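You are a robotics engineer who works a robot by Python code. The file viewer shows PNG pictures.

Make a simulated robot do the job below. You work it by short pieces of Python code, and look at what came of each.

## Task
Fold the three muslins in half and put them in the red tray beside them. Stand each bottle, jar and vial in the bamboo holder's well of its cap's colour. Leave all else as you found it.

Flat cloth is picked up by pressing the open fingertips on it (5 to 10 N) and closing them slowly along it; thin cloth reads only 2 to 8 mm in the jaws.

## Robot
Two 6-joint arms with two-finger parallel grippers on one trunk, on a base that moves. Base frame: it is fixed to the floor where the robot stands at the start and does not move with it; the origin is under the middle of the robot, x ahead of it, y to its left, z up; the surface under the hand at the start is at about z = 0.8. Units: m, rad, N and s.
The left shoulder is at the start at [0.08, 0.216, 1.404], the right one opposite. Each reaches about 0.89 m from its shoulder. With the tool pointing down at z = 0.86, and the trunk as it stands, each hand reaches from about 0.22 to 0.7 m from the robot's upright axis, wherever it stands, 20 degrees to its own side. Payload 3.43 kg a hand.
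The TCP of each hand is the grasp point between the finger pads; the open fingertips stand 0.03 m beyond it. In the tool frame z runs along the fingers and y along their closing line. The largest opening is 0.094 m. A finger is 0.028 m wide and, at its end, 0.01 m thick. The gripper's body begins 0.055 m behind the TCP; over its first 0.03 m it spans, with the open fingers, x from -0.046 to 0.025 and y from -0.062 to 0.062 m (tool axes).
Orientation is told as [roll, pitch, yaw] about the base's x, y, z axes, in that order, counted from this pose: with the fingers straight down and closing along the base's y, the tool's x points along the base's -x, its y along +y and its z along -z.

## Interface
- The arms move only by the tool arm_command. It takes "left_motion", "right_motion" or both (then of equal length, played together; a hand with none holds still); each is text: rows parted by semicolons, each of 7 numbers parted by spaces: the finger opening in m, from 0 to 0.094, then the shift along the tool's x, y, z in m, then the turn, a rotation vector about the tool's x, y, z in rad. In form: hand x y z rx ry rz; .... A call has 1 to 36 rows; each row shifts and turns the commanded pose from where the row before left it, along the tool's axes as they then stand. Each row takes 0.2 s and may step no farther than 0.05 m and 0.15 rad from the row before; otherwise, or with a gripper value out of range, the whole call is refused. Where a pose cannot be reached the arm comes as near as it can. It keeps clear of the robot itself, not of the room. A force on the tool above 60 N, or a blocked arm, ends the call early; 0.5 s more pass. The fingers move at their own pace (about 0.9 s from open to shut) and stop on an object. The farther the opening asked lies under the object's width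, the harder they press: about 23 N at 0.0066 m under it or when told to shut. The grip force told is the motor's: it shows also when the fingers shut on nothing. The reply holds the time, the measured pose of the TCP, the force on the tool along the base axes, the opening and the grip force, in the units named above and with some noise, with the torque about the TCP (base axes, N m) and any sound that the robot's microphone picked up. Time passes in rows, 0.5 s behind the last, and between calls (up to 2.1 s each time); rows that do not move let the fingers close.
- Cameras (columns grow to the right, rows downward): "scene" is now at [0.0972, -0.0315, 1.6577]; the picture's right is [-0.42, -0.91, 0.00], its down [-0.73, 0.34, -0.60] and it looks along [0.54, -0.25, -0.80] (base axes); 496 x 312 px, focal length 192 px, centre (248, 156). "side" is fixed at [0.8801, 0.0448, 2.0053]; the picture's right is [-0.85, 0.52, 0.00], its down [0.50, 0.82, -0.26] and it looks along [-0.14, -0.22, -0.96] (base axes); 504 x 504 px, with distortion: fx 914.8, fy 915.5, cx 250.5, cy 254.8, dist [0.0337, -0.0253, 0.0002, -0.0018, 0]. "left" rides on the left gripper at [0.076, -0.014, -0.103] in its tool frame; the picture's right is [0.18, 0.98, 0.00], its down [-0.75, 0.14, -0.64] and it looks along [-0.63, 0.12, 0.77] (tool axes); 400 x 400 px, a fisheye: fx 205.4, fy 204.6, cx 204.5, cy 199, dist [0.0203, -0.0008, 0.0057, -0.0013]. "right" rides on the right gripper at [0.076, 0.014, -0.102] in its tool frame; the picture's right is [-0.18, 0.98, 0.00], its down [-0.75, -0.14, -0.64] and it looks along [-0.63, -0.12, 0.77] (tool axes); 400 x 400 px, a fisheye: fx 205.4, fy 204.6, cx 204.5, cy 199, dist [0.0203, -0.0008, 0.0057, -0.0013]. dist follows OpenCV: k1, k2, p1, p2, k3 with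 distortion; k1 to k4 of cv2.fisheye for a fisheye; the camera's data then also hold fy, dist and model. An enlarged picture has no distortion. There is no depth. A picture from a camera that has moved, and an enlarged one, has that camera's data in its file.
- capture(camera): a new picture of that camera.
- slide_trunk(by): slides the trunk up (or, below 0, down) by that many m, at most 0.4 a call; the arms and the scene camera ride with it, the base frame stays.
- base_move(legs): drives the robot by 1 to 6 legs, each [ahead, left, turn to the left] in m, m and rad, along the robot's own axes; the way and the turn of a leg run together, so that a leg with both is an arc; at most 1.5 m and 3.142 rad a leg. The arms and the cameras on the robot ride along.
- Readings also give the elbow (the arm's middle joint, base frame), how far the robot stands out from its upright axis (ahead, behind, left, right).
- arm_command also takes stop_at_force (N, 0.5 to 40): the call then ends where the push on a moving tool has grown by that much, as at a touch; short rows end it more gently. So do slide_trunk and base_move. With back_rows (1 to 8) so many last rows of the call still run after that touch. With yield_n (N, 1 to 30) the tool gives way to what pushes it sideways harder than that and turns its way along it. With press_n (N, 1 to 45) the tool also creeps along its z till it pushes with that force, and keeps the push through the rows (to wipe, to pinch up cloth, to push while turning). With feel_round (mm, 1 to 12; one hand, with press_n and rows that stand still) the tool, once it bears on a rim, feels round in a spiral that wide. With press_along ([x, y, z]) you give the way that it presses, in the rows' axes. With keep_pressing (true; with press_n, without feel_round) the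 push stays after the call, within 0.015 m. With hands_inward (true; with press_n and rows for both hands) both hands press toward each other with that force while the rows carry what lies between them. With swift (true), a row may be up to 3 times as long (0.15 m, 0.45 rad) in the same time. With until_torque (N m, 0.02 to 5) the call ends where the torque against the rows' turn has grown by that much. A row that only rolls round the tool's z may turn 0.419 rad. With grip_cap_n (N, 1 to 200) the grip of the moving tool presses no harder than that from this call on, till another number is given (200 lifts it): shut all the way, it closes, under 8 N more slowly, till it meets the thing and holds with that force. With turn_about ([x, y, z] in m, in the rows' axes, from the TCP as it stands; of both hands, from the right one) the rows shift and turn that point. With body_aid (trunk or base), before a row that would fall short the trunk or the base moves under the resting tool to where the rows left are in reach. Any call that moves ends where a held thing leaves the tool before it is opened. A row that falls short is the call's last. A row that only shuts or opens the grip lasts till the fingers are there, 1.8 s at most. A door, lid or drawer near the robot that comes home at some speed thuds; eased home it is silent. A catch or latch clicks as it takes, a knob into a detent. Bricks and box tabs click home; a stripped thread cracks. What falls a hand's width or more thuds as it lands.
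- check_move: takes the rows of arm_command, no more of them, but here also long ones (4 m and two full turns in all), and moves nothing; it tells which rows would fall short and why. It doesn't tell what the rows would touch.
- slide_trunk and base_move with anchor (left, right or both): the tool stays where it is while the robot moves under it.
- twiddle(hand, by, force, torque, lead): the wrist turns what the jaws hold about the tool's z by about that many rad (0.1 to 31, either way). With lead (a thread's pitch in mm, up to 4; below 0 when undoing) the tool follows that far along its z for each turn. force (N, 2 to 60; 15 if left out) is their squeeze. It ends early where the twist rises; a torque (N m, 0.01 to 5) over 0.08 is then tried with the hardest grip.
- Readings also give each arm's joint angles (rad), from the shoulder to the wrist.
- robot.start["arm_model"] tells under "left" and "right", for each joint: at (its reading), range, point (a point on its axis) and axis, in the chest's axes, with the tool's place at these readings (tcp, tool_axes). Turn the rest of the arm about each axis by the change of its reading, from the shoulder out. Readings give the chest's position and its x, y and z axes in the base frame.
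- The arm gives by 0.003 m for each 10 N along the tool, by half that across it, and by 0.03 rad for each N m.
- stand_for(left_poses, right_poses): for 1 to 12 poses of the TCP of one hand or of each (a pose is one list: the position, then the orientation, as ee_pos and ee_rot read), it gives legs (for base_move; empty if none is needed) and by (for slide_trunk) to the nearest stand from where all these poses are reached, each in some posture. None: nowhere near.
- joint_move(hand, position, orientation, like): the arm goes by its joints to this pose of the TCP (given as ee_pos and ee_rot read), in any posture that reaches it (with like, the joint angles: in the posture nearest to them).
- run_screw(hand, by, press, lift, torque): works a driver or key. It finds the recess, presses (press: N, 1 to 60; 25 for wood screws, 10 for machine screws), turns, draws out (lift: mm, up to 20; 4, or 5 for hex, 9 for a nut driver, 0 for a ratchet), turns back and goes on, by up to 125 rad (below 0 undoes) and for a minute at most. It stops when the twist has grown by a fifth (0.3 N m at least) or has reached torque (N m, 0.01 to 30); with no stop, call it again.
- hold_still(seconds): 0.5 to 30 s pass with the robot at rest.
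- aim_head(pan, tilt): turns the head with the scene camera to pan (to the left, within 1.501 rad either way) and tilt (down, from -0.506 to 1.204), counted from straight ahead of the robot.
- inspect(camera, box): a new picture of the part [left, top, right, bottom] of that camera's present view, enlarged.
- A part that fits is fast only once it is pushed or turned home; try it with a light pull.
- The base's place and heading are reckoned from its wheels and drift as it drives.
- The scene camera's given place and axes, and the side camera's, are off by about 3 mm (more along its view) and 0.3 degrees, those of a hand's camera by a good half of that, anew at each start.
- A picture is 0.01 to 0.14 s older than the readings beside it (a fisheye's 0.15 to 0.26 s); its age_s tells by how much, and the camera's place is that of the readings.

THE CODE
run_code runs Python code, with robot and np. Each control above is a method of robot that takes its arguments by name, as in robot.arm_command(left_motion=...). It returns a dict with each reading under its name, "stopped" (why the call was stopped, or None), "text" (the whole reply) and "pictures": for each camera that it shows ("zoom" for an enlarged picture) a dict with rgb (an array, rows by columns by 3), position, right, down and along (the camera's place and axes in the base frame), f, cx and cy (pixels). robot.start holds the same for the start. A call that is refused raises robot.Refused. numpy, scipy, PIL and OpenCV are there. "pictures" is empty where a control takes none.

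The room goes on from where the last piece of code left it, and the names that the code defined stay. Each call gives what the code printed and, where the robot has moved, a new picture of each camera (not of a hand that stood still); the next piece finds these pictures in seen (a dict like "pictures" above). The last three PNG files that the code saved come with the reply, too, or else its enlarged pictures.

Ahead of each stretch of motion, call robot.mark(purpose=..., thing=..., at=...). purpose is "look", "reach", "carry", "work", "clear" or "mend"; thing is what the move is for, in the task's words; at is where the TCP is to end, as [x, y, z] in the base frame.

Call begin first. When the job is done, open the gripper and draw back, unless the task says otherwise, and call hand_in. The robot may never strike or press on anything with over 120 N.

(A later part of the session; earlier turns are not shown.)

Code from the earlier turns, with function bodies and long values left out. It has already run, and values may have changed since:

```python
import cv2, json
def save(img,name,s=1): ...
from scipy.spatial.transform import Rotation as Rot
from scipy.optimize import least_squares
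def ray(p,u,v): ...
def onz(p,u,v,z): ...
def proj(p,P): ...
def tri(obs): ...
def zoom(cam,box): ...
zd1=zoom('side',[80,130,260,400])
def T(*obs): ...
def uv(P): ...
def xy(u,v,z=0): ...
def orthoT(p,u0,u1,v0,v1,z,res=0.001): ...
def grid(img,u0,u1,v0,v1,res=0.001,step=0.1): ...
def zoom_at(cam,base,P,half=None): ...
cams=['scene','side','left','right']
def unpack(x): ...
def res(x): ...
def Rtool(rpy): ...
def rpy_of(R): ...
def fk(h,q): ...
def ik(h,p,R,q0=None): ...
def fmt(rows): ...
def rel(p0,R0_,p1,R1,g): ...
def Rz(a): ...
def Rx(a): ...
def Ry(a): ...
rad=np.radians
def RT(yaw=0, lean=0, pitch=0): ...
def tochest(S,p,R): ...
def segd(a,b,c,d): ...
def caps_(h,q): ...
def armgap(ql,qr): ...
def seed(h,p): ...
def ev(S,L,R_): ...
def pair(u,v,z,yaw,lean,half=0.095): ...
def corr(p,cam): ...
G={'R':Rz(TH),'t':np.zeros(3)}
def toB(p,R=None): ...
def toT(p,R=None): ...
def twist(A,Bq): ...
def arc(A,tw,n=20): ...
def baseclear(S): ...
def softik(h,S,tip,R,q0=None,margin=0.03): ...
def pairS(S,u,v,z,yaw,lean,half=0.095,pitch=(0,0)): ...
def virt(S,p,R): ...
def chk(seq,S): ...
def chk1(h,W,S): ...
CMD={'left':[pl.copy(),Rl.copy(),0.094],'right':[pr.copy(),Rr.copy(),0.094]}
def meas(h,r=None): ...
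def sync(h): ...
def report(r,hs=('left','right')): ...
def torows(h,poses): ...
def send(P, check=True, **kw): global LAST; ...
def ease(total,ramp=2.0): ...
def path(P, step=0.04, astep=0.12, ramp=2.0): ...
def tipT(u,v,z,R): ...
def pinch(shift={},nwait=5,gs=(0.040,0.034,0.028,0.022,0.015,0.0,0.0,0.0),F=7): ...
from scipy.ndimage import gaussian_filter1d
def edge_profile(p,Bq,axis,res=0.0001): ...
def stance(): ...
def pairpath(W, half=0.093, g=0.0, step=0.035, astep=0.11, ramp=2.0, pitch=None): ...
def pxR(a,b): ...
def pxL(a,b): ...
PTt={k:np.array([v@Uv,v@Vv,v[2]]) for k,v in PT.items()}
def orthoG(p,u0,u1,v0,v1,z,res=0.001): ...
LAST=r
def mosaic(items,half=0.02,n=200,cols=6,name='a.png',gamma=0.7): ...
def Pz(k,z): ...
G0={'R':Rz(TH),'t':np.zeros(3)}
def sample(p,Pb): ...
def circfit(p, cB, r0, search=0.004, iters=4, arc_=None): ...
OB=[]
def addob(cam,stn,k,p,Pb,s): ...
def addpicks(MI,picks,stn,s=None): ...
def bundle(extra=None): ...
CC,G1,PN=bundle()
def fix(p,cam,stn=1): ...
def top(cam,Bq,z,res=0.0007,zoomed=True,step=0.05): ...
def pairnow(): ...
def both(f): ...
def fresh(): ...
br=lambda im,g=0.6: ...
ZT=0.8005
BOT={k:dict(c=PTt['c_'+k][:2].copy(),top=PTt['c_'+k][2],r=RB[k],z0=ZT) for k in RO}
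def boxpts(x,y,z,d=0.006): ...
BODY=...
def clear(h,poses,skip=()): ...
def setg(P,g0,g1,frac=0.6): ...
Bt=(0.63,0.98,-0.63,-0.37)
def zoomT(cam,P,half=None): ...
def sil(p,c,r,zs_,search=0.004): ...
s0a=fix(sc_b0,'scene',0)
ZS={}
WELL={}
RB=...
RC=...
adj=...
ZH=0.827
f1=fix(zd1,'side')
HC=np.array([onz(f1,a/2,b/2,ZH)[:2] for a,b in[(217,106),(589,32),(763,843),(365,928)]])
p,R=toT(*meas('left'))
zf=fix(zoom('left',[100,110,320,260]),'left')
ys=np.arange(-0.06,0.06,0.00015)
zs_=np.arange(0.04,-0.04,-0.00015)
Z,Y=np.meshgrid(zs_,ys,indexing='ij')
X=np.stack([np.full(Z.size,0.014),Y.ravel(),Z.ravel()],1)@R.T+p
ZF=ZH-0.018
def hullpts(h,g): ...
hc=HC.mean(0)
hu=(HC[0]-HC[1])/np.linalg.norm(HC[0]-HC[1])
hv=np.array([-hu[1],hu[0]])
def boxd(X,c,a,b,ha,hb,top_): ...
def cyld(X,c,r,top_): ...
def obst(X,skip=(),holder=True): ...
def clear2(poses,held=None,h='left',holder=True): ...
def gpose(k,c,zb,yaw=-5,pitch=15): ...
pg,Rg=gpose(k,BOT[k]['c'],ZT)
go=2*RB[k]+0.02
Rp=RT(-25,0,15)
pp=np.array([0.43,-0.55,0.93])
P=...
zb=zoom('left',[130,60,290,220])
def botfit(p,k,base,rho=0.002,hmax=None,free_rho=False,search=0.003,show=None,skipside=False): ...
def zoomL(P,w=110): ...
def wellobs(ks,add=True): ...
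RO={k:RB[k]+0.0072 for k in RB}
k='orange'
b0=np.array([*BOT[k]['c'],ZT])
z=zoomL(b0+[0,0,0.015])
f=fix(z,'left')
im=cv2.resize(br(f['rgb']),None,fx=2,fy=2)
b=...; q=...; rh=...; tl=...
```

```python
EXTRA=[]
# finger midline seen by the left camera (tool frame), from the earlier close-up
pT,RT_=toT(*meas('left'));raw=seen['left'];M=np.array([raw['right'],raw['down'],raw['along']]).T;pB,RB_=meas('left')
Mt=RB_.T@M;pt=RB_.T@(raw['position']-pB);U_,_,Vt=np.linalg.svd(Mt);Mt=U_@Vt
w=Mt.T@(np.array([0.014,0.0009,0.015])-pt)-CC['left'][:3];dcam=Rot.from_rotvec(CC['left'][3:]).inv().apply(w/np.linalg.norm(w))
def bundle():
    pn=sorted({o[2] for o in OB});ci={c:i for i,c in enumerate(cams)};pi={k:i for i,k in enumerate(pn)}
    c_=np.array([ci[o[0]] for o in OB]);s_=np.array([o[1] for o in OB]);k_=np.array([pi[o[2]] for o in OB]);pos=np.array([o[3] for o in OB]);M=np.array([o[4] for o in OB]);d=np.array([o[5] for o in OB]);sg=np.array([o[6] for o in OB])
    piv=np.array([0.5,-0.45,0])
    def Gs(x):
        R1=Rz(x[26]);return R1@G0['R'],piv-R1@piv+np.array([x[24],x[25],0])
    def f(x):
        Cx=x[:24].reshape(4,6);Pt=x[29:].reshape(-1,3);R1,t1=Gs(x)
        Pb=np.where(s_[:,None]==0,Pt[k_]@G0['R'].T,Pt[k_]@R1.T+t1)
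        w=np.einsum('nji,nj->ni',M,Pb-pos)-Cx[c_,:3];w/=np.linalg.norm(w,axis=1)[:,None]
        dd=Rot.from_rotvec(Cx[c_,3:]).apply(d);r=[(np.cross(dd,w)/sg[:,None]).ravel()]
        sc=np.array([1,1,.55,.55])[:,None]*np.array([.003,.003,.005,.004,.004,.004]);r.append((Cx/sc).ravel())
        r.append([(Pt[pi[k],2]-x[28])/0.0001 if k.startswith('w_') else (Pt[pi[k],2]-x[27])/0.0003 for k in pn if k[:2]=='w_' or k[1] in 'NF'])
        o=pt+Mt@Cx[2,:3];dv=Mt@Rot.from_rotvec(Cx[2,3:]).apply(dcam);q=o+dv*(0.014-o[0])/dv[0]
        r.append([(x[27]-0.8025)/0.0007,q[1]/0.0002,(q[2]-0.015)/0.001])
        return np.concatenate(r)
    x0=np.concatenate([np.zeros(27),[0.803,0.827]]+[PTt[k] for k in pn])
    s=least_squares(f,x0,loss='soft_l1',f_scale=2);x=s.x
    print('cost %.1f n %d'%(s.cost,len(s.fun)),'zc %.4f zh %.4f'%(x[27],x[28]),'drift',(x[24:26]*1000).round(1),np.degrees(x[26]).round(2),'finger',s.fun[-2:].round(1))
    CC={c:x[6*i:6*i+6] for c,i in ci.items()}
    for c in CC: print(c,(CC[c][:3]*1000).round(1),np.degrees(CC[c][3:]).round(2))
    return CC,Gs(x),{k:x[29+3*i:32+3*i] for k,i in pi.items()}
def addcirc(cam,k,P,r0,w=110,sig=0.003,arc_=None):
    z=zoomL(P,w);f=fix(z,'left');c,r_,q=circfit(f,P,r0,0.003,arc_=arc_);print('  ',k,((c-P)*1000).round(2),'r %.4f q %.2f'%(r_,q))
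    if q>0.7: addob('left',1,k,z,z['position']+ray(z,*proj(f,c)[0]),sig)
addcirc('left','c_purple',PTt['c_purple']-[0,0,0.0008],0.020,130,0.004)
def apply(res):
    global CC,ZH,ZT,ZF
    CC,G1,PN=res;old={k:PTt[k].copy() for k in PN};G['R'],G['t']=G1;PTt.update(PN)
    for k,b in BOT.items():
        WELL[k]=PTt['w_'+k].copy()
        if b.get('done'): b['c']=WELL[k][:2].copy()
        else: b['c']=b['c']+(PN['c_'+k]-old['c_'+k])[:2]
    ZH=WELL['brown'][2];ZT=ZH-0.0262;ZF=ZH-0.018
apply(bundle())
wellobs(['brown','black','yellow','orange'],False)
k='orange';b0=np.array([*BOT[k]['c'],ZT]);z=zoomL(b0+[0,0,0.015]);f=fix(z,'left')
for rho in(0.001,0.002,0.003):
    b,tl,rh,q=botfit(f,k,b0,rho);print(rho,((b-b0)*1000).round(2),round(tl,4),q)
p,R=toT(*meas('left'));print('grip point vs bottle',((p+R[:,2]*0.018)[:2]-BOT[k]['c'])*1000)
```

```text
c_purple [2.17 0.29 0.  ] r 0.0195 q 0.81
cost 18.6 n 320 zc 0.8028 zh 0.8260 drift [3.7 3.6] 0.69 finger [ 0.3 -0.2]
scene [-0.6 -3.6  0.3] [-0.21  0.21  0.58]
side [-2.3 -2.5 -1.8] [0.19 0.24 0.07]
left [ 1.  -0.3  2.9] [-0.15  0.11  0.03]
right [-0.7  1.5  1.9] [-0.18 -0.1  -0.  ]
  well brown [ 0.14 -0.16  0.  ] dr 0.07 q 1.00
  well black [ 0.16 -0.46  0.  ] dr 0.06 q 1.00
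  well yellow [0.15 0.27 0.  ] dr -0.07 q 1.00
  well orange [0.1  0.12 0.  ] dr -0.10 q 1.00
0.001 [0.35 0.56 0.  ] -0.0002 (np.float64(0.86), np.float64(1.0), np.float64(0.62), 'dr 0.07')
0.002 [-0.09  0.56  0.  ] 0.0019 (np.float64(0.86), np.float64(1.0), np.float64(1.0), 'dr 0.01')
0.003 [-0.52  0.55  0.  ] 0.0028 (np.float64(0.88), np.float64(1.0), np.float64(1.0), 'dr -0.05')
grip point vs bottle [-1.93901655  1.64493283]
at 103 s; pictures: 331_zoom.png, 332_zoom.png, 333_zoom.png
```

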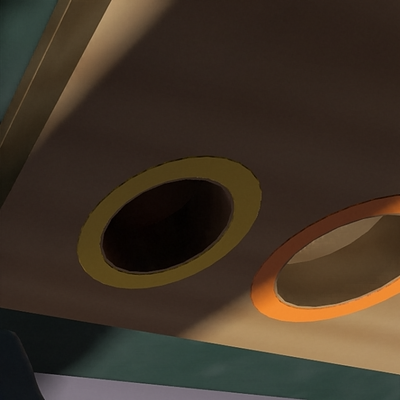

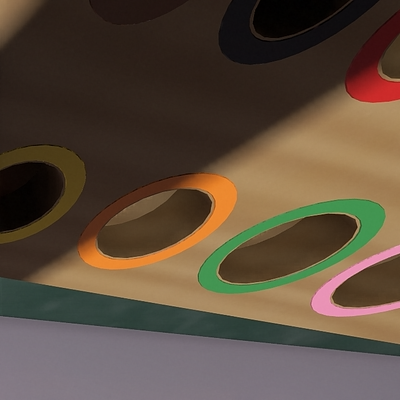

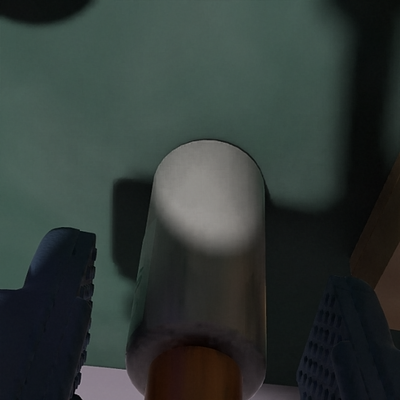

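```python
def grip(k,shift=(0,0),cap=15):
    global LAST
    p,R=toT(CMD['left'][0],CMD['left'][1]);p=p+[shift[0],shift[1],0];g=CMD['left'][2]
    P=[(p,R,g)] if np.hypot(*shift)>0.0007 else []
    r=send({'left':P+[(p,R,0.0)]},check=False,grip_cap_n=cap)
    seen['left']=robot.capture(camera='left')['pictures']['left']
    pm,Rm=toT(*meas('left'));b0=np.array([*BOT[k]['c'],ZT]);f=fix(zoomL(b0+[0,0,0.012]),'left')
    b,tl,rh,q=botfit(f,k,b0,0.002);BOT[k]['baseTool']=Rm.T@(b-pm);BOT[k]['axisTool']=Rm.T@[0,0,1]
    print('  held: base moved',((b-b0)*1000).round(2),'tilt %.3f'%tl,q,'baseTool',(BOT[k]['baseTool']*1000).round(1))
    assert abs(r['left_finger_gap']-2*RB[k])<0.004
def over(k,c,zb,yaw=-5,pitch=15):
    R=RT(yaw,0,pitch);return np.array([c[0],c[1],zb])-R@BOT[k]['baseTool'],R
def carry(k,vias,hov=0.005,yaw=-5,pitch=15,y0=-5,minclr=0.003):
    # vias: (u,v,zbase[,step]) of the container's foot
    W=[]
    for i,v in enumerate(vias):
        W.append(over(k,v[:2],v[2],y0+(yaw-y0)*i/len(vias),pitch)+(0.0,v[3] if len(v)>3 else 0.04))
    W.append(over(k,WELL[k],ZH+hov,yaw,pitch)+(0.0,0.015))
    P=path({'left':W});clear2(P['left'],k);assert clear2(P['left'],k,holder=False)>minclr
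    robot.mark(purpose='carry',thing=NAME[k],at=list(toB(over(k,WELL[k],ZF,yaw,pitch)[0])))
    return send(P)
def look(k,save_='a.png'):
    seen['left']=robot.capture(camera='left')['pictures']['left']
    pm,Rm=toT(*meas('left'));bp=pm+Rm@BOT[k]['baseTool'];f=fix(zoomL(bp+[0,0,0.006],int(np.clip(RO[k]*4800,100,150))),'left');im=cv2.resize(br(f['rgb']),None,fx=2,fy=2)
    b,tl,rh,q=botfit(f,k,bp,0.002,show=im,search=0.002)
    a0=np.arctan2(*(f['position'][:2]-WELL[k][:2])[::-1]);c,r_,qq=circfit(f,WELL[k],RO[k],0.0025,arc_=a0+np.linspace(-2.1,2.1,80))
    a=np.linspace(0,2*np.pi,60)
    for x in proj(f,c+np.stack([np.cos(a)*r_,np.sin(a)*r_,0*a],1)): cv2.circle(im,(int(x[0]*2+1),int(x[1]*2+1)),1,(0,255,255),-1)
    save(im,save_);off=(c-b)[:2]
    print('  foot vs kin',((b-bp)*1000).round(2),'tilt %.3f'%tl,q,'| ring vs map',((c-WELL[k])*1000).round(2),'dr %.2f q %.2f'%((r_-RO[k])*1000,qq),'| need mm',(off*1000).round(2),'height %.1f'%((bp[2]-ZH)*1000))
    return off,bp
NAME={k:('jar' if k in('grey','purple') else 'vial' if k in('brown','black','red','teal') else 'bottle')+' with the %s cap'%k for k in RB}
k='orange';robot.mark(purpose='reach',thing=NAME[k],at=list(CMD['left'][0]))
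grip(k,(0.0018,-0.0011));c=BOT[k]['c'];w=WELL[k]
r=carry(k,[(*c,ZT+0.03,0.02),(c[0]-0.002,c[1]+0.025,ZH+0.022),(w[0],w[1]-0.012,ZH+0.022)])
off,bp=look(k)
```

```text
left tcpT [ 0.8852 -0.2895  0.8727] err mm [ 0.   0.1 -0.7] deg 0.3 F [-1.2, 2.6, 0.4] gap 0.0293 grip 13.1
t 104.1 stopped None chest z 1.4039 ["left joints allow a turn about the tool's z of: [3.316, -2.618]"]
  held: base moved [-0.76  0.92  0.  ] tilt 0.000 (np.float64(0.88), np.float64(0.88), np.float64(0.75), 'dr 0.15') baseTool [14.6  0.2 71.6]
clear 8 rows [('b:holder', 5.0, 8), ('holder', 27.2, 1), ('purple', 41.3, 1), ('wall', 50.5, 2), ('b:purple', 53.3, 1)]
clear 8 rows [('holder', 27.2, 1), ('purple', 41.3, 1), ('wall', 50.5, 2), ('b:purple', 53.3, 1), ('pink', 62.4, 1)]
left tcpT [ 0.8771 -0.1465  0.9028] err mm [-0.1  0.5 -1.1] deg 0.1 F [0.0, 0.7, 0.3] gap 0.0293 grip 13.5
t 106.1 stopped None chest z 1.4039 ["left joints allow a turn about the tool's z of: [2.967, -2.967]"]
  foot vs kin [-0.    0.12  0.  ] tilt -0.001 (np.float64(1.0), np.float64(0.94), np.float64(0.81), 'dr 0.09') | ring vs map [-2.39  1.35  0.  ] dr -0.13 q 0.97 | need mm [-2.2   0.74] height 3.9
at 106 s; pictures: scene, left, side, a.png
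```

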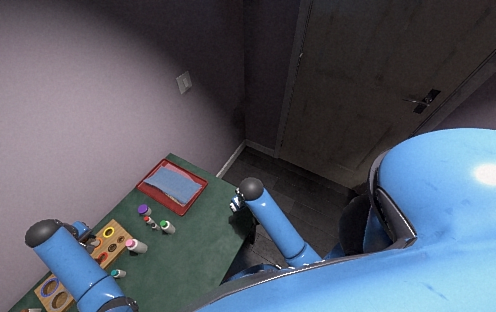

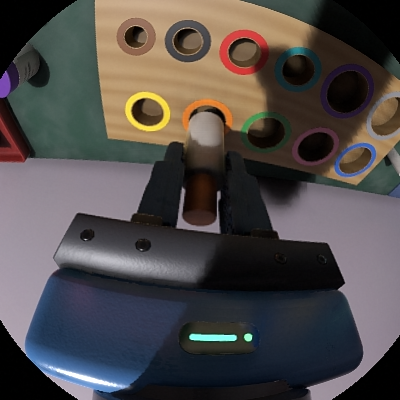

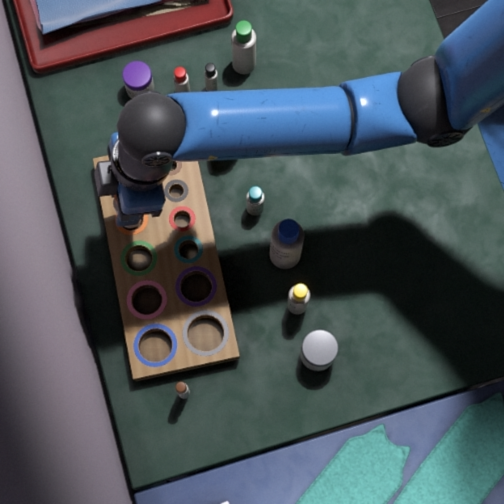

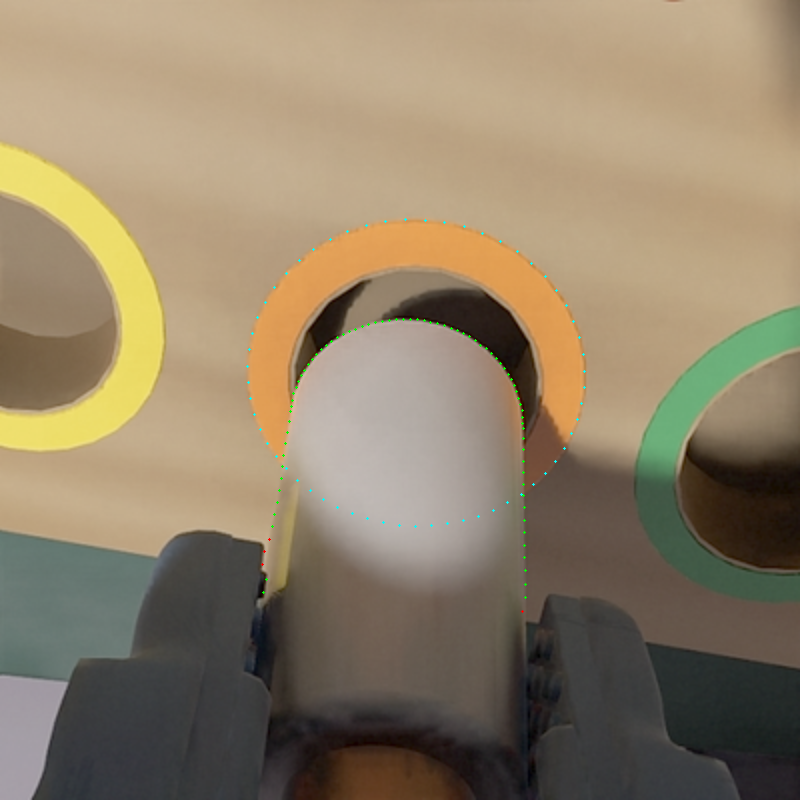

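```python
def pnp(ks,verbose=True):
    # pose of the left camera from the rings; returns a correction (rot about camera, shift) in T
    D=[];Wp=[];f0=fix(seen['left'],'left');raws=[]
    for k in ks:
        q=proj(f0,WELL[k])[0]
        if not(25<q[0]<375 and 18<q[1]<215): continue
        z=zoomL(WELL[k],90);f=fix(z,'left');c,r_,qq=circfit(f,WELL[k],RO[k],0.0035)
        if verbose: print('   ',k,((c-WELL[k])*1000).round(2)[:2],'dr %.2f q %.2f'%((r_-RO[k])*1000,qq))
        if qq>0.75: d=c-f0['position'];D.append(d/np.linalg.norm(d));Wp.append(WELL[k]);raws.append((k,z,z['position']+ray(z,*proj(f,c)[0])))
    D,Wp=np.array(D),np.array(Wp)
    def fn(x):
        d=Rot.from_rotvec(x[3:]).apply(D);o=f0['position']+x[:3];P=o+d*((ZH-o[2])/d[:,2])[:,None]
        return np.concatenate([((P-Wp)[:,:2]/0.0002).ravel(),x[:3]/0.002,x[3:]/0.006])
    s=least_squares(fn,np.zeros(6));print('  pnp shift',(s.x[:3]*1000).round(2),'rot',np.degrees(s.x[3:]).round(2),'rms %.2f'%(s.fun[:-6].std()*0.2))
    return s.x,raws
x,raws=pnp([k for k in RB if k!='orange'])
print(LAST['chest position'],LAST['chest axes'],LAST['robot x, y, heading'])
```

```text
brown [-1.76  1.91] dr 0.09 q 1.00
    black [-1.79  1.52] dr 0.05 q 1.00
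    red [-1.73  1.02] dr 0.03 q 1.00
    teal [-1.79  0.59] dr -0.00 q 1.00
    purple [-1.89  0.03] dr -0.05 q 1.00
    blue [-2.32 -0.16] dr -0.03 q 0.94
    pink [-2.01  0.67] dr -0.16 q 1.00
    green [-2.36  0.74] dr -0.03 q 1.00
    yellow [-2.17  1.71] dr -0.12 q 1.00
  pnp shift [ 2.15 -1.32  1.72] rot [-0.    0.27  0.01] rms 0.11
[0.1383, -0.2508, 1.4039] [[0.6582, -0.7528, -0.0002], [0.7528, 0.6582, -0.0002], [0.0003, 0.0, 1.0]] [0.1359, -0.2559, -0.853]
at 106 s; pictures: 348_zoom.png, 349_zoom.png, 350_zoom.png
```

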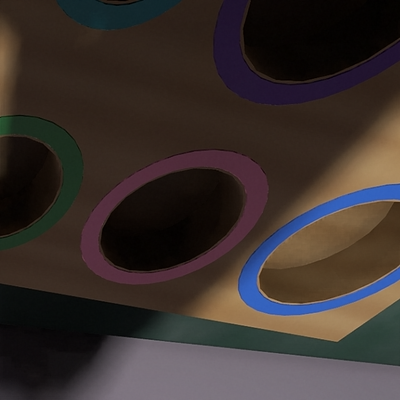

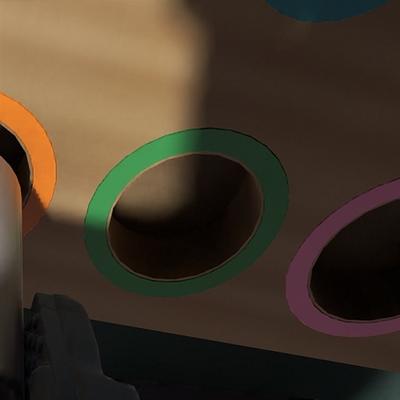

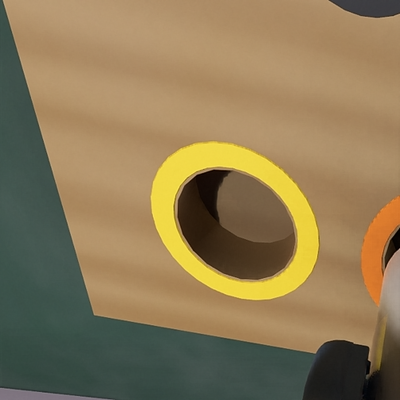

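```python
fresh()
k='orange';zq=zoomT('side',WELL[k]+[0,0,0.01]);im=cv2.resize(br(zq['rgb'],0.5),None,fx=2,fy=2)
pm,Rm=toT(*meas('left'));bp=pm+Rm@BOT[k]['baseTool']
a=np.linspace(0,2*np.pi,40)
for x_ in proj(zq,bp+np.stack([np.cos(a)*RB[k],np.sin(a)*RB[k],0*a+0.002],1)): cv2.circle(im,(int(x_[0]*2+1),int(x_[1]*2+1)),1,(0,255,0),-1)
save(im,'a.png')
print('kin foot - well',((bp-WELL[k])*1000).round(2))
f0=fix(seen['left'],'left');tf=f0['position']+x[:3]+Rot.from_rotvec(x[3:]).apply(bp-f0['position']);print('pnp foot - well',((tf-WELL[k])*1000).round(2))
for kk in('blue','grey','brown','black'):
    zz=zoomT('side',WELL[kk]);c_,r_,q_=circfit(zz,WELL[kk],RO[kk],0.0015);print(kk,((c_-WELL[kk])*1000).round(2),round(q_,2))
report(LAST,('left',))
```

```text
kin foot - well [-0.19  0.49  3.87]
pnp foot - well [ 1.24 -0.82  5.1 ]
blue [-0.    0.12  0.  ] 1.0
grey [-0.05  0.1   0.  ] 0.99
brown [-0.23  0.68  0.  ] 0.57
black [-0.04  0.13  0.  ] 0.93
left tcpT [ 0.8771 -0.1465  0.9028] err mm [-0.1  0.5 -1.1] deg 0.1 F [0.0, 0.7, 0.3] gap 0.0293 grip 13.5
t 106.1 stopped None chest z 1.4039 ["left joints allow a turn about the tool's z of: [2.967, -2.967]"]
at 106 s; pictures: a.png
```

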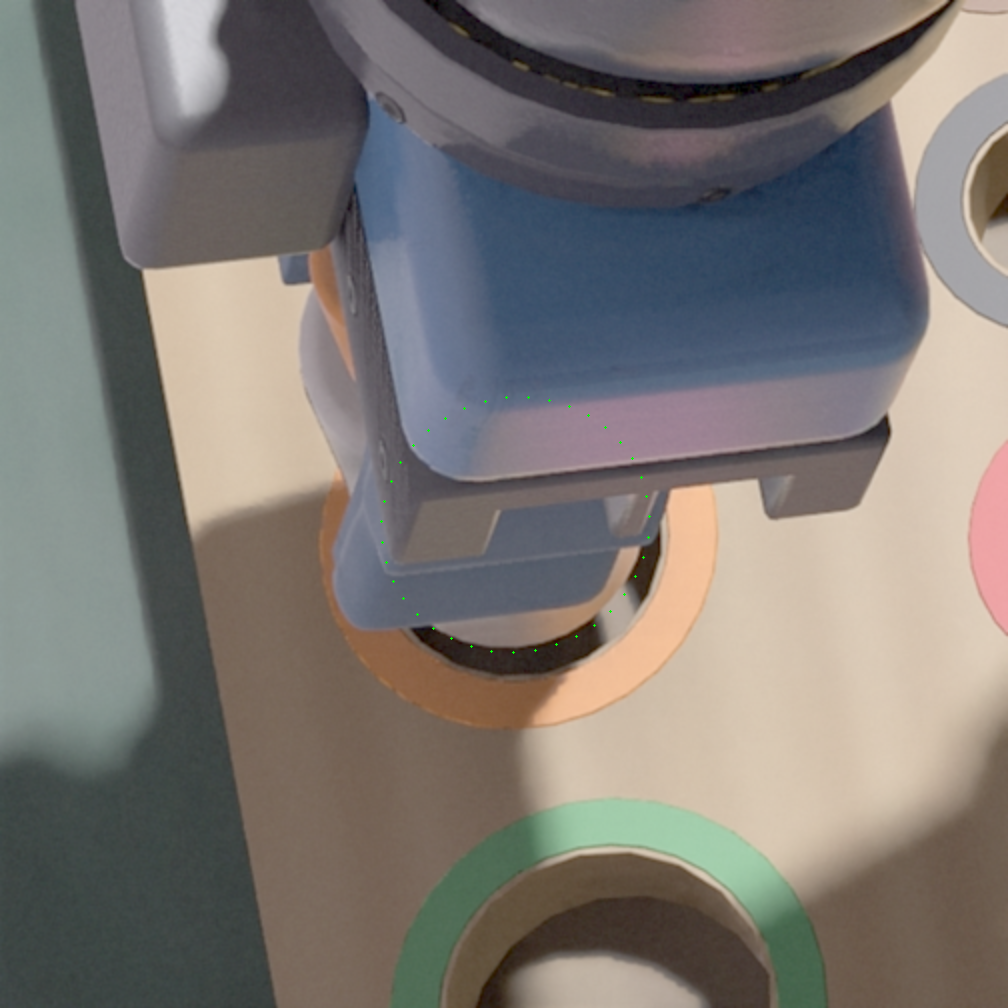

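```python
def insert(k,off,height):
    # off: needed sideways shift; height: true height of the foot over the rim
    p,R=toT(CMD['left'][0],CMD['left'][1]);o=np.array([off[0],off[1],0]);tot=height+0.018-0.0002
    dz=[min(0.001,height*0.25),max(height-0.0015,0.001),height+0.001,height+0.004]+list(np.linspace(height+0.004,tot-0.001,4)[1:])+[tot]
    robot.mark(purpose='carry',thing=NAME[k],at=list(toB(p+o-[0,0,tot])))
    r=send({'left':[(p+o-[0,0,d],R,0.0) for d in dz]},check=False,stop_at_force=7)
    if r['stopped']: sync('left')
    return r
def peek(k,name='a.png'):
    seen['left']=robot.capture(camera='left')['pictures']['left']
    z=zoomL(WELL[k]+[0,0,0.01],150);save(br(z['rgb']),name,1.6)
r=insert('orange',(-0.0012,0.00065),0.0051);peek('orange')
```

```text
left tcpT [ 0.8761 -0.1462  0.8807] err mm [ 0.1  0.1 -0.3] deg 0.1 F [-1.1, 3.8, 1.0] gap 0.0293 grip 13.1
t 108.0 stopped None chest z 1.4039 ["left joints allow a turn about the tool's z of: [2.967, -2.967]"]
at 108 s; pictures: scene, left, side, a.png
```

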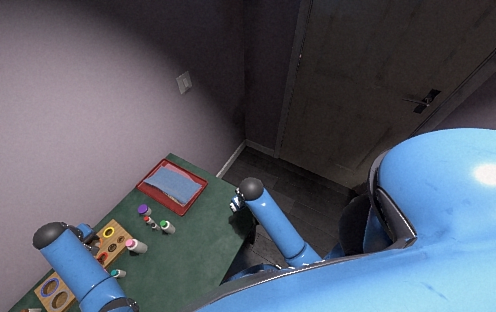

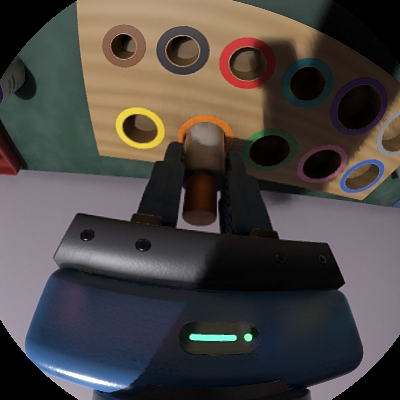

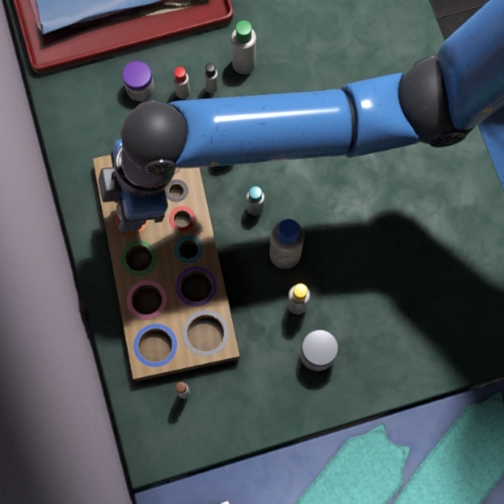

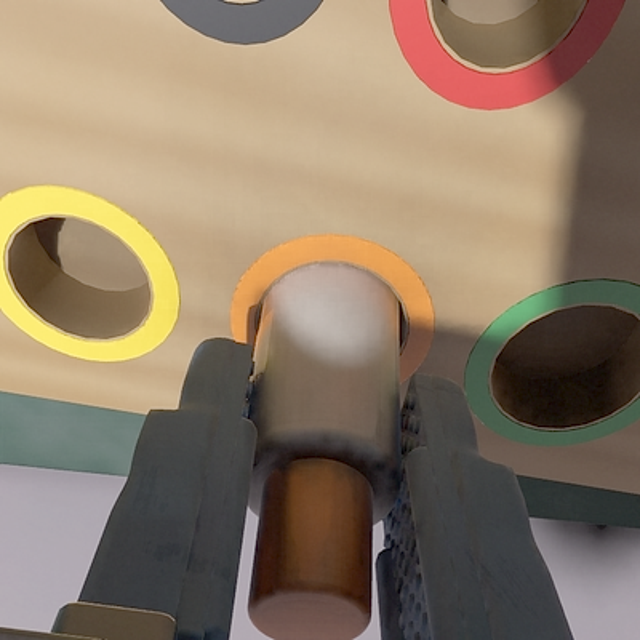

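```python
def addraws(raws,sig=0.003):
    for kk,z,Pb in raws: addob('left',1,'w_'+kk,z,Pb,sig)
addraws(raws);x,raws=pnp([k for k in RB if k!='orange'],False);addraws(raws)
apply(bundle());x,_=pnp([k for k in RB if k!='orange'],False)
def release(k,dz=0.0008):
    p,R=toT(CMD['left'][0],CMD['left'][1]);p=p-[0,0,dz];g=2*RB[k]+0.008
    robot.mark(purpose='clear',thing=NAME[k],at=list(toB(p)))
    r=send({'left':[(p,R,0.0),(p,R,g)] if dz>0.0003 else [(p,R,g)]},check=False)
    b=BOT[k];b['done']=True;b['c']=WELL[k][:2].copy();b['top']=ZF+b['H']
def reachplan(k,up,pre,mid=[],yaw=-5,pitch=15,margin=0.02):
    p,R=toT(CMD['left'][0],CMD['left'][1]);g0=CMD['left'][2];pg,Rg=gpose(k,BOT[k]['c'],ZT,yaw,pitch);go=min(2*RB[k]+margin,0.094)
    e=Rz(rad(-5))@[1,0,0];e2=Rz(rad(yaw))@[1,0,0];Z=np.array([0,0,1.])
    W=[(p+e*up[0]*0.35+Z*up[1]*0.5,R,g0,0.025),(p+e*up[0]+Z*up[1],R,g0)]+[(np.array(m),Rg,go) for m in mid]+[(pg+e2*pre[0]+Z*pre[1],Rg,go),(pg+e2*pre[0]*0.35+Z*pre[1]*0.5,Rg,go,0.03),(pg,Rg,go,0.02)]
    P=path({'left':W},step=0.044);return P,clear2(P['left'])
def reach(k,P):
    robot.mark(purpose='reach',thing=NAME[k],at=list(toB(P['left'][-1][0])))
    r=send(P);seen['left']=robot.capture(camera='left')['pictures']['left']
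    b0=np.array([*BOT[k]['c'],ZT]);f=fix(zoomL(b0+[0,0,0.012],int(np.clip(RO[k]*4800,100,150))),'left');im=cv2.resize(br(f['rgb']),None,fx=2,fy=2)
    b,tl,rh,q=botfit(f,k,b0,0.002,show=im);p,R=toT(*meas('left'));d=(b-(p+R[:,2]*0.018))[:2];save(im,'b.png',0.7)
    print('  seen vs map',((b-b0)*1000).round(2),q,'grip offset mm',(d*1000).round(2));return d
release('orange')
P,cl_=reachplan('pink',(-0.035,0.055),(0.012,0.058));assert cl_>0.003
d=reach('pink',P)
```

```text
pnp shift [ 1.66 -1.24  0.13] rot [0.05 0.36 0.04] rms 0.09
cost 44.3 n 374 zc 0.8026 zh 0.8252 drift [2.5 4.1] 0.78 finger [ 0.3 -0.1]
scene [-0.2 -3.5  0. ] [-0.21  0.17  0.47]
side [-1.9 -2.1 -3.5] [ 0.17  0.2  -0.03]
left [ 0.8 -0.4  2.9] [-0.15  0.2  -0.05]
right [-0.7  1.6  2.1] [-0.21 -0.06 -0.09]
  pnp shift [ 0.81 -0.28 -0.41] rot [0.04 0.31 0.12] rms 0.10
left tcpT [ 0.8775 -0.1469  0.8794] err mm [ 0.1 -0.  -0.8] deg 0.1 F [-0.7, 3.2, 0.1] gap 0.0382 grip 0.2
t 109.2 stopped None chest z 1.4039 ["left joints allow a turn about the tool's z of: [2.967, -2.967]"]
clear 11 rows [('orange', 3.4, 2), ('pink', 10.0, 9), ('holder', 24.4, 1), ('black', 44.0, 11), ('teal', 49.8, 11)]
left tcpT [ 0.7118 -0.2209  0.8931] err mm [-0.4  0.1 -1. ] deg 0.1 F [-0.4, 3.2, 1.0] gap 0.0573 grip 0.0
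t 111.7 stopped None chest z 1.4039 ["left joints allow a turn about the tool's z of: [3.316, -2.618]"]
  seen vs map [-1.86 -0.4   0.  ] (np.float64(0.9), np.float64(1.0), np.float64(0.94), 'dr -0.11') grip offset mm [-1.44 -0.42]
at 112 s; pictures: scene, left, side, b.png
```

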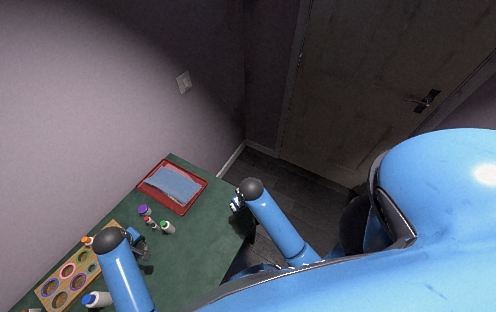

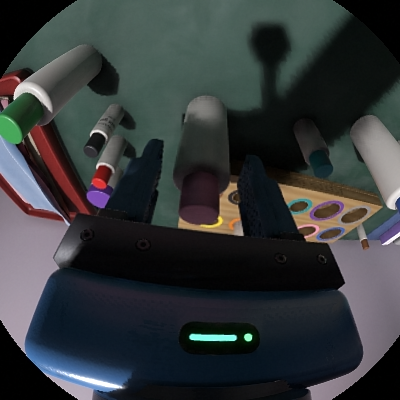

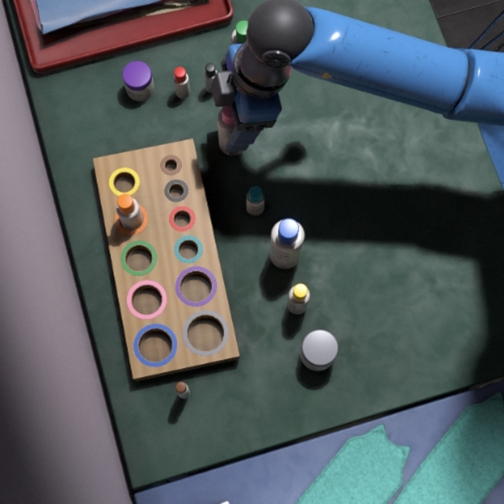

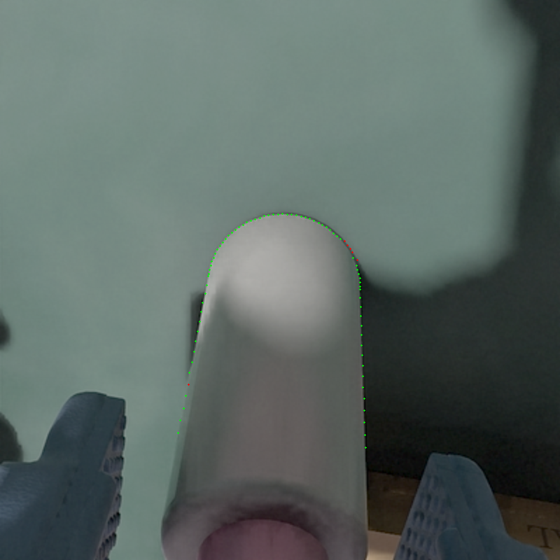

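```python
nl=len(raws);keep=OB[-nl:]
OB[:]=[o for o in OB if not(o[0]=='left' and o[1]==1 and o[2][:2] in('w_','c_'))]+[o[:6]+(0.002,) for o in keep]
apply(bundle())
def settle(P,n=2): return {h:v+[v[-1]]*n for h,v in P.items()}
def carry(k,vias,hov=0.005,yaw=-5,pitch=15,y0=-5,minclr=0.003):
    W=[]
    for i,v in enumerate(vias):
        W.append(over(k,v[:2],v[2],y0+(yaw-y0)*i/len(vias),pitch)+(0.0,v[3] if len(v)>3 else 0.04))
    W.append(over(k,WELL[k],ZH+hov,yaw,pitch)+(0.0,0.015))
    P=path({'left':W});assert clear2(P['left'],k)>minclr
    robot.mark(purpose='carry',thing=NAME[k],at=list(toB(over(k,WELL[k],ZF,yaw,pitch)[0])))
    return send(settle(P))
def look2(k):
    off,bp=look(k);free=[x for x in RB if x!=k and not BOT[x].get('done')]
    f0=fix(seen['left'],'left');b=None
    if len(free)>=3:
        x,raws=pnp(free,False);tf=f0['position']+x[:3]+Rot.from_rotvec(x[3:]).apply(bp-f0['position']);print('  pnp: foot-well',((tf-WELL[k])*1000).round(2),'n',len(raws))
    zq=zoomT('side',WELL[k]+[0,0,0.01]);im=cv2.resize(br(zq['rgb'],0.5),None,fx=2,fy=2);a=np.linspace(0,2*np.pi,60)
    for x_ in proj(zq,[WELL[k][0],WELL[k][1],bp[2]]+np.stack([np.cos(a)*RB[k],np.sin(a)*RB[k],0*a+0.002],1)): cv2.circle(im,(int(x_[0]*2+1),int(x_[1]*2+1)),1,(0,255,0),-1)
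    save(im[200:850,200:850],'b.png');return off,bp
k='pink';robot.mark(purpose='reach',thing=NAME[k],at=list(CMD['left'][0]))
grip(k);c=BOT[k]['c'];w=WELL[k]
r=carry(k,[(*c,ZT+0.03,0.022),(c[0]+0.04,c[1]+0.02,ZH+0.024),(0.81,-0.095,ZH+0.026),(w[0]-0.012,w[1]-0.006,ZH+0.02)])
off,bp=look2(k)
```

```text
cost 14.9 n 332 zc 0.8028 zh 0.8265 drift [3.  4.1] 0.68 finger [ 0.2 -0.2]
scene [-0.1 -3.2 -0.4] [-0.19  0.16  0.52]
side [-1.3 -1.9 -1.5] [0.2  0.21 0.02]
left [ 0.9 -0.2  3. ] [-0.11  0.17  0.03]
right [-0.5  1.6  1.8] [-0.17 -0.08 -0.06]
left tcpT [ 0.7114 -0.2209  0.8934] err mm [-0.2  0.1 -0.7] deg 0.1 F [0.3, 3.8, 0.2] gap 0.0367 grip 13.1
t 113.1 stopped None chest z 1.4039 ["left joints allow a turn about the tool's z of: [3.316, -2.618]"]
  held: base moved [0.06 0.13 0.  ] tilt 0.010 (np.float64(0.82), np.float64(0.69), np.float64(0.38), 'dr -0.23') baseTool [19.5  0.5 91.1]
clear 11 rows [('b:holder', 5.0, 11), ('b:teal', 44.9, 5), ('orange', 48.8, 8), ('wall', 49.8, 11), ('b:orange', 52.2, 7)]
left tcpT [ 0.887  -0.0326  0.9238] err mm [ 0.4  0.3 -0.8] deg 0.1 F [-0.4, 0.6, -1.2] gap 0.0367 grip 12.9
t 115.8 stopped None chest z 1.4039 ["left joints allow a turn about the tool's z of: [2.793, -3.142]"]
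  foot vs kin [-0.01 -0.27  0.  ] tilt 0.009 (np.float64(0.96), np.float64(0.81), np.float64(0.19), 'dr -0.26') | ring vs map [-0.09  0.06  0.  ] dr 0.08 q 0.97 | need mm [-0.53  0.21] height 4.2
  pnp shift [ 0.41 -0.12 -0.14] rot [-0.03  0.07  0.05] rms 0.05
  pnp: foot-well [0.64 0.   3.91] n 9
at 116 s; pictures: scene, left, side, a.png, b.png
```

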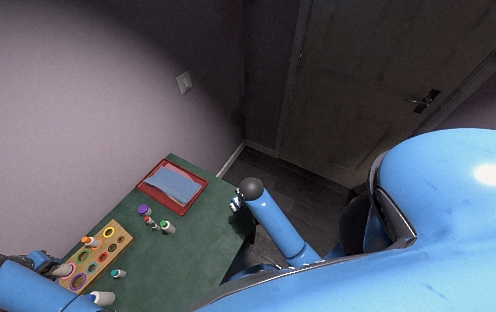

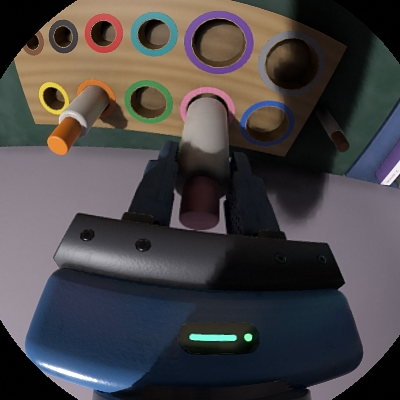

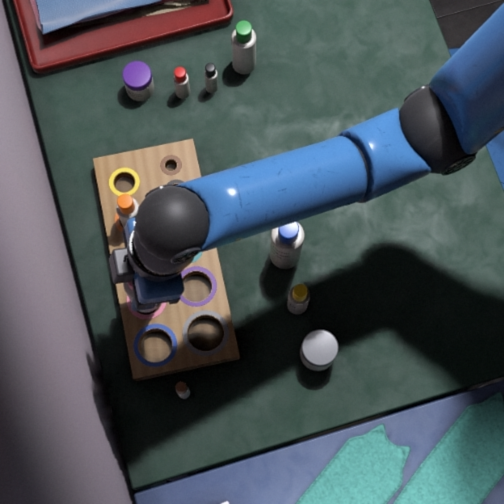

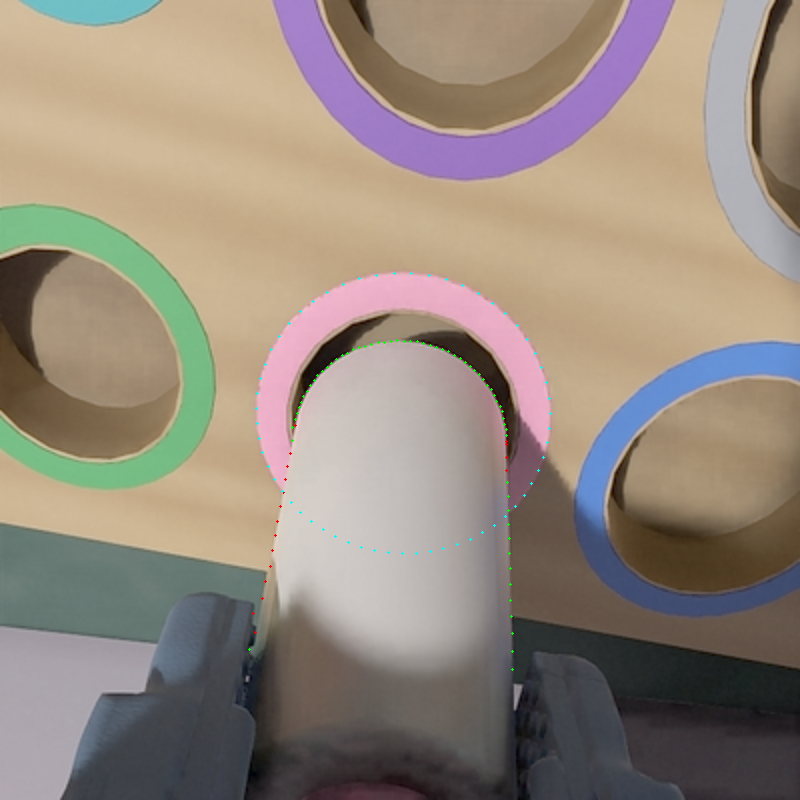

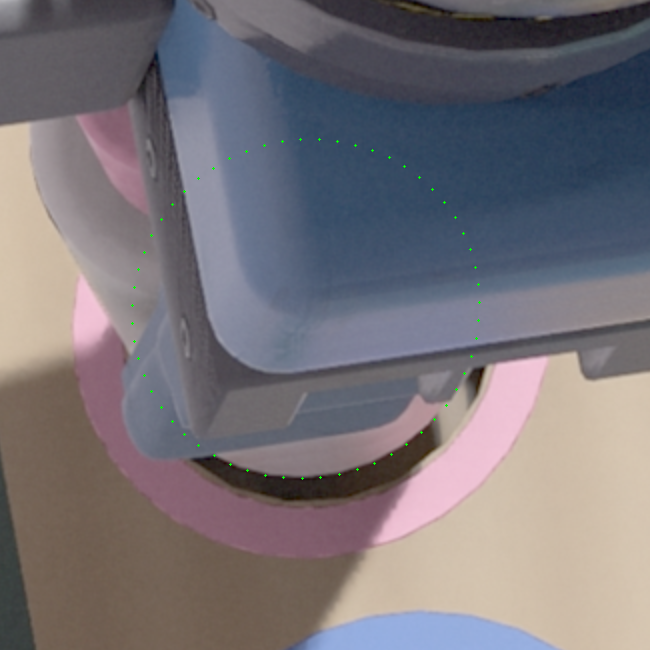

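```python
def reach(k,P):
    robot.mark(purpose='reach',thing=NAME[k],at=list(toB(P['left'][-1][0])))
    r=send(P);assert r['stopped'] is None
    seen['left']=robot.capture(camera='left')['pictures']['left']
    b0=np.array([*BOT[k]['c'],ZT]);f=fix(zoomL(b0+[0,0,0.012],int(np.clip(RO[k]*4800,100,150))),'left')
    b,tl,rh,q=botfit(f,k,b0,0.002);p,R=toT(*meas('left'));d=(b-(p+R[:,2]*0.018))[:2]
    print('  seen vs map',((b-b0)*1000).round(2),'grip offset mm',(d*1000).round(2));assert np.abs(d).max()<0.004;return d
def seated(k):
    pm,Rm=toT(*meas('left'));z=(pm+Rm@BOT[k]['baseTool'])[2]-ZF;print('  foot over floor %.1f mm'%(z*1000))
    assert LAST['stopped'] is None and z<0.002;return max(z-0.0002,0)
r=insert('pink',(-0.0003,0.0001),0.0042);release('pink',seated('pink'))
k='green';P,cl_=reachplan(k,(-0.04,0.035),(0.004,0.06),mid=[(0.73,-0.23,0.952)]);assert cl_>0.003
reach(k,P);grip(k);c=BOT[k]['c'];w=WELL[k]
r=carry(k,[(c[0]-0.002,c[1],ZT+0.022,0.022),(0.675,-0.275,ZH+0.02),(0.74,-0.195,ZH+0.025),(0.82,-0.105,ZH+0.024),(w[0]-0.012,w[1],ZH+0.019,0.03)])
off,bp=look2(k)
```

```text
left tcpT [ 0.8867 -0.0329  0.9023] err mm [ 0.5 -0.1 -0.3] deg 0.1 F [-1.4, 2.8, 1.0] gap 0.0367 grip 13.1
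t 117.6 stopped None chest z 1.4039 ["left joints allow a turn about the tool's z of: [2.793, -3.142]"]
  foot over floor 0.7 mm
left tcpT [ 0.8861 -0.0329  0.9016] err mm [-0.1 -0.1 -0.5] deg 0.1 F [-0.7, 2.4, 1.4] gap 0.0464 grip 0.1
t 119.0 stopped None chest z 1.4039 ["left joints allow a turn about the tool's z of: [2.793, -3.142]"]
clear 16 rows [('pink', 3.5, 1), ('green', 10.0, 14), ('black', 28.8, 16), ('tray', 34.9, 16), ('holder', 44.9, 1)]
left tcpT [ 0.6592 -0.3339  0.8839] err mm [-0.3  0.1 -0.9] deg 0.2 F [-1.2, 2.4, 0.4] gap 0.0546 grip 0.0
t 122.5 stopped None chest z 1.4039 ["left joints allow a turn about the tool's z of: [3.665, -2.269]"]
  seen vs map [-1.49  0.1   0.  ] grip offset mm [-1.19 -0.04]
left tcpT [ 0.6594 -0.3337  0.8839] err mm [-0.1  0.3 -0.9] deg 0.1 F [-1.7, 3.2, -0.4] gap 0.0328 grip 13.5
t 124.2 stopped None chest z 1.4039 ["left joints allow a turn about the tool's z of: [3.665, -2.269]"]
  held: base moved [0.34 0.72 0.  ] tilt 0.008 (np.float64(0.98), np.float64(1.0), np.float64(0.88), 'dr -0.14') baseTool [16.6  0.4 82.1]
clear 13 rows [('b:holder', 5.0, 13), ('pink', 8.2, 13), ('orange', 13.3, 13), ('b:pink', 22.0, 13), ('b:orange', 24.0, 12)]
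left tcpT [ 0.881  -0.0899  0.9145] err mm [ 0.1  0.5 -0.6] deg 0.1 F [0.0, 2.7, 0.0] gap 0.0328 grip 13.3
t 127.2 stopped None chest z 1.4039 ["left joints allow a turn about the tool's z of: [2.793, -2.967]"]
  foot vs kin [-0.17 -0.1   0.  ] tilt 0.010 (np.float64(0.96), np.float64(1.0), np.float64(0.44), 'dr -0.14') | ring vs map [ 0.27 -0.05  0.  ] dr 0.24 q 0.99 | need mm [ 0.54 -0.46] height 4.4
  pnp shift [-0.05  0.15 -0.59] rot [-0.05 -0.04  0.03] rms 0.08
  pnp: foot-well [-0.04  0.58  3.87] n 8
at 127 s; pictures: scene, left, side, a.png, b.png
```

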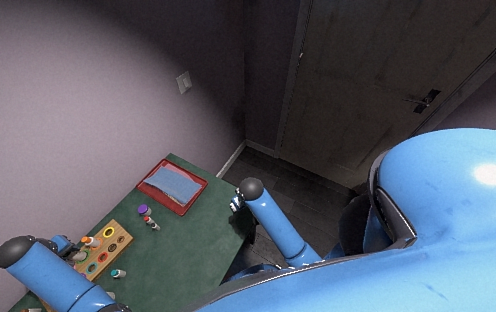

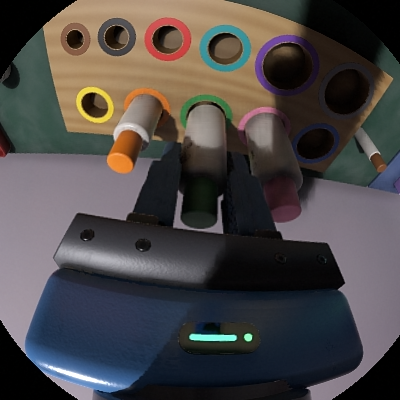

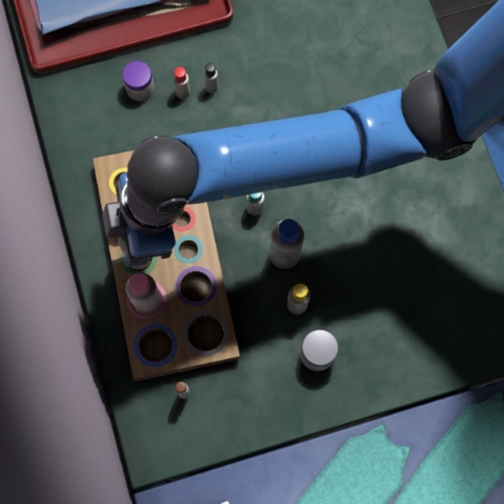

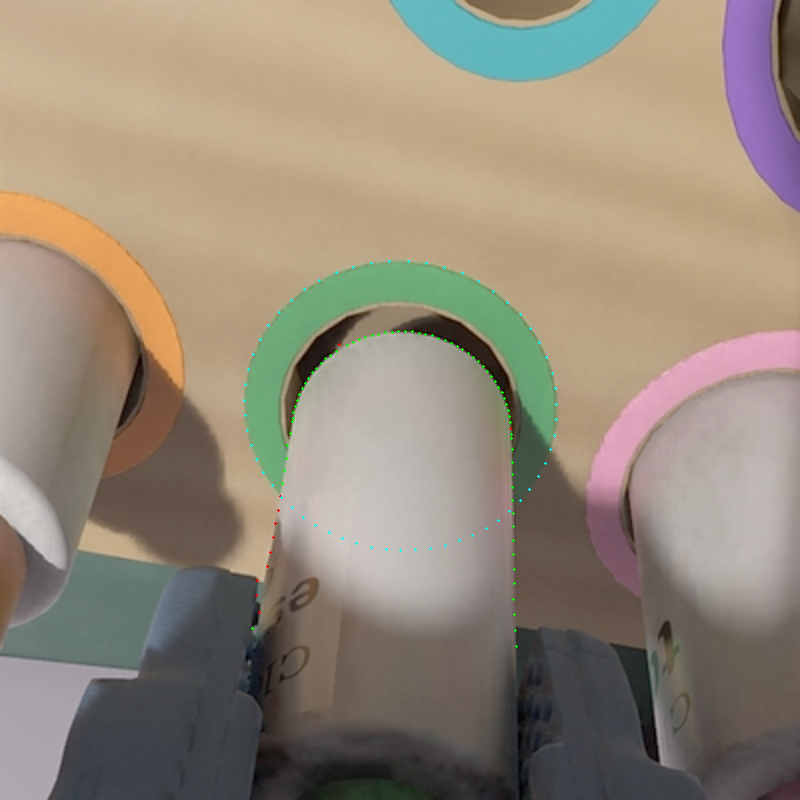

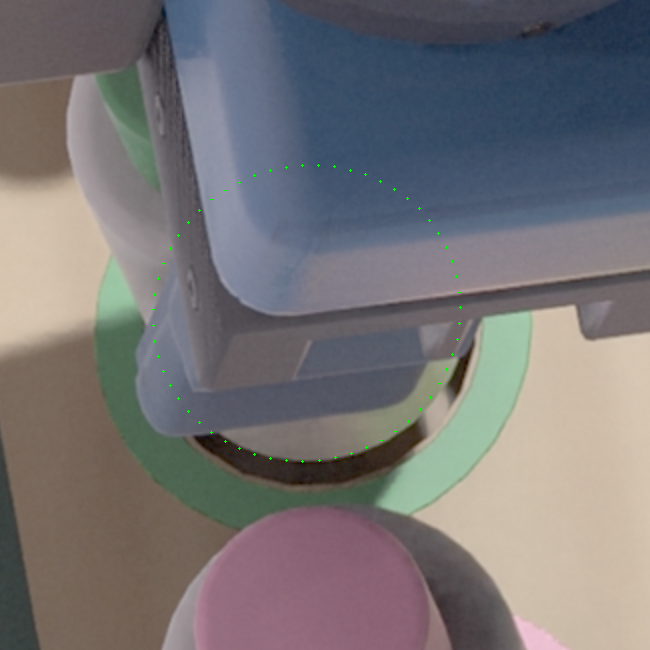

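```python
r=insert('green',(0.0002,-0.0002),0.0042);release('green',seated('green'))
k='brown';P,cl_=reachplan(k,(-0.055,0.022),(-0.022,0.04),mid=[(0.812,-0.01,0.918),(0.83,0.07,0.912)],margin=0.014);assert cl_>0.0028
reach(k,P);grip(k);c=BOT[k]['c'];w=WELL[k]
r=carry(k,[(c[0]-0.002,c[1]+0.001,ZT+0.03,0.022),(0.845,0.07,ZH+0.02),(0.815,-0.02,ZH+0.024),(w[0],w[1]+0.015,ZH+0.02)])
off,bp=look2(k)
```

```text
left tcpT [ 0.8811 -0.0905  0.8923] err mm [-0.   0.1 -0.8] deg 0.2 F [-0.7, 2.1, -0.9] gap 0.0328 grip 13.1
t 129.2 stopped None chest z 1.4039 ["left joints allow a turn about the tool's z of: [2.793, -2.967]"]
  foot over floor 0.2 mm
left tcpT [ 0.8815 -0.0906  0.8932] err mm [ 0.3 -0.   0.1] deg 0.1 F [-0.9, 1.9, -0.2] gap 0.0425 grip 0.2
t 130.0 stopped None chest z 1.4039 ["left joints allow a turn about the tool's z of: [2.793, -2.967]"]
clear 10 rows [('holder', 2.7, 10), ('pink', 3.0, 1), ('green', 3.3, 2), ('brown', 7.0, 9), ('orange', 8.8, 1)]
Traceback (most recent call last):
  File "code63", line 3, in <module>
    k='brown';P,cl_=reachplan(k,(-0.055,0.022),(-0.022,0.04),mid=[(0.812,-0.01,0.918),(0.83,0.07,0.912)],margin=0.014);assert cl_>0.0028
                                                                                                                              ^^^^^^^^^^
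AssertionError
at 130 s; pictures: scene, left, side
```

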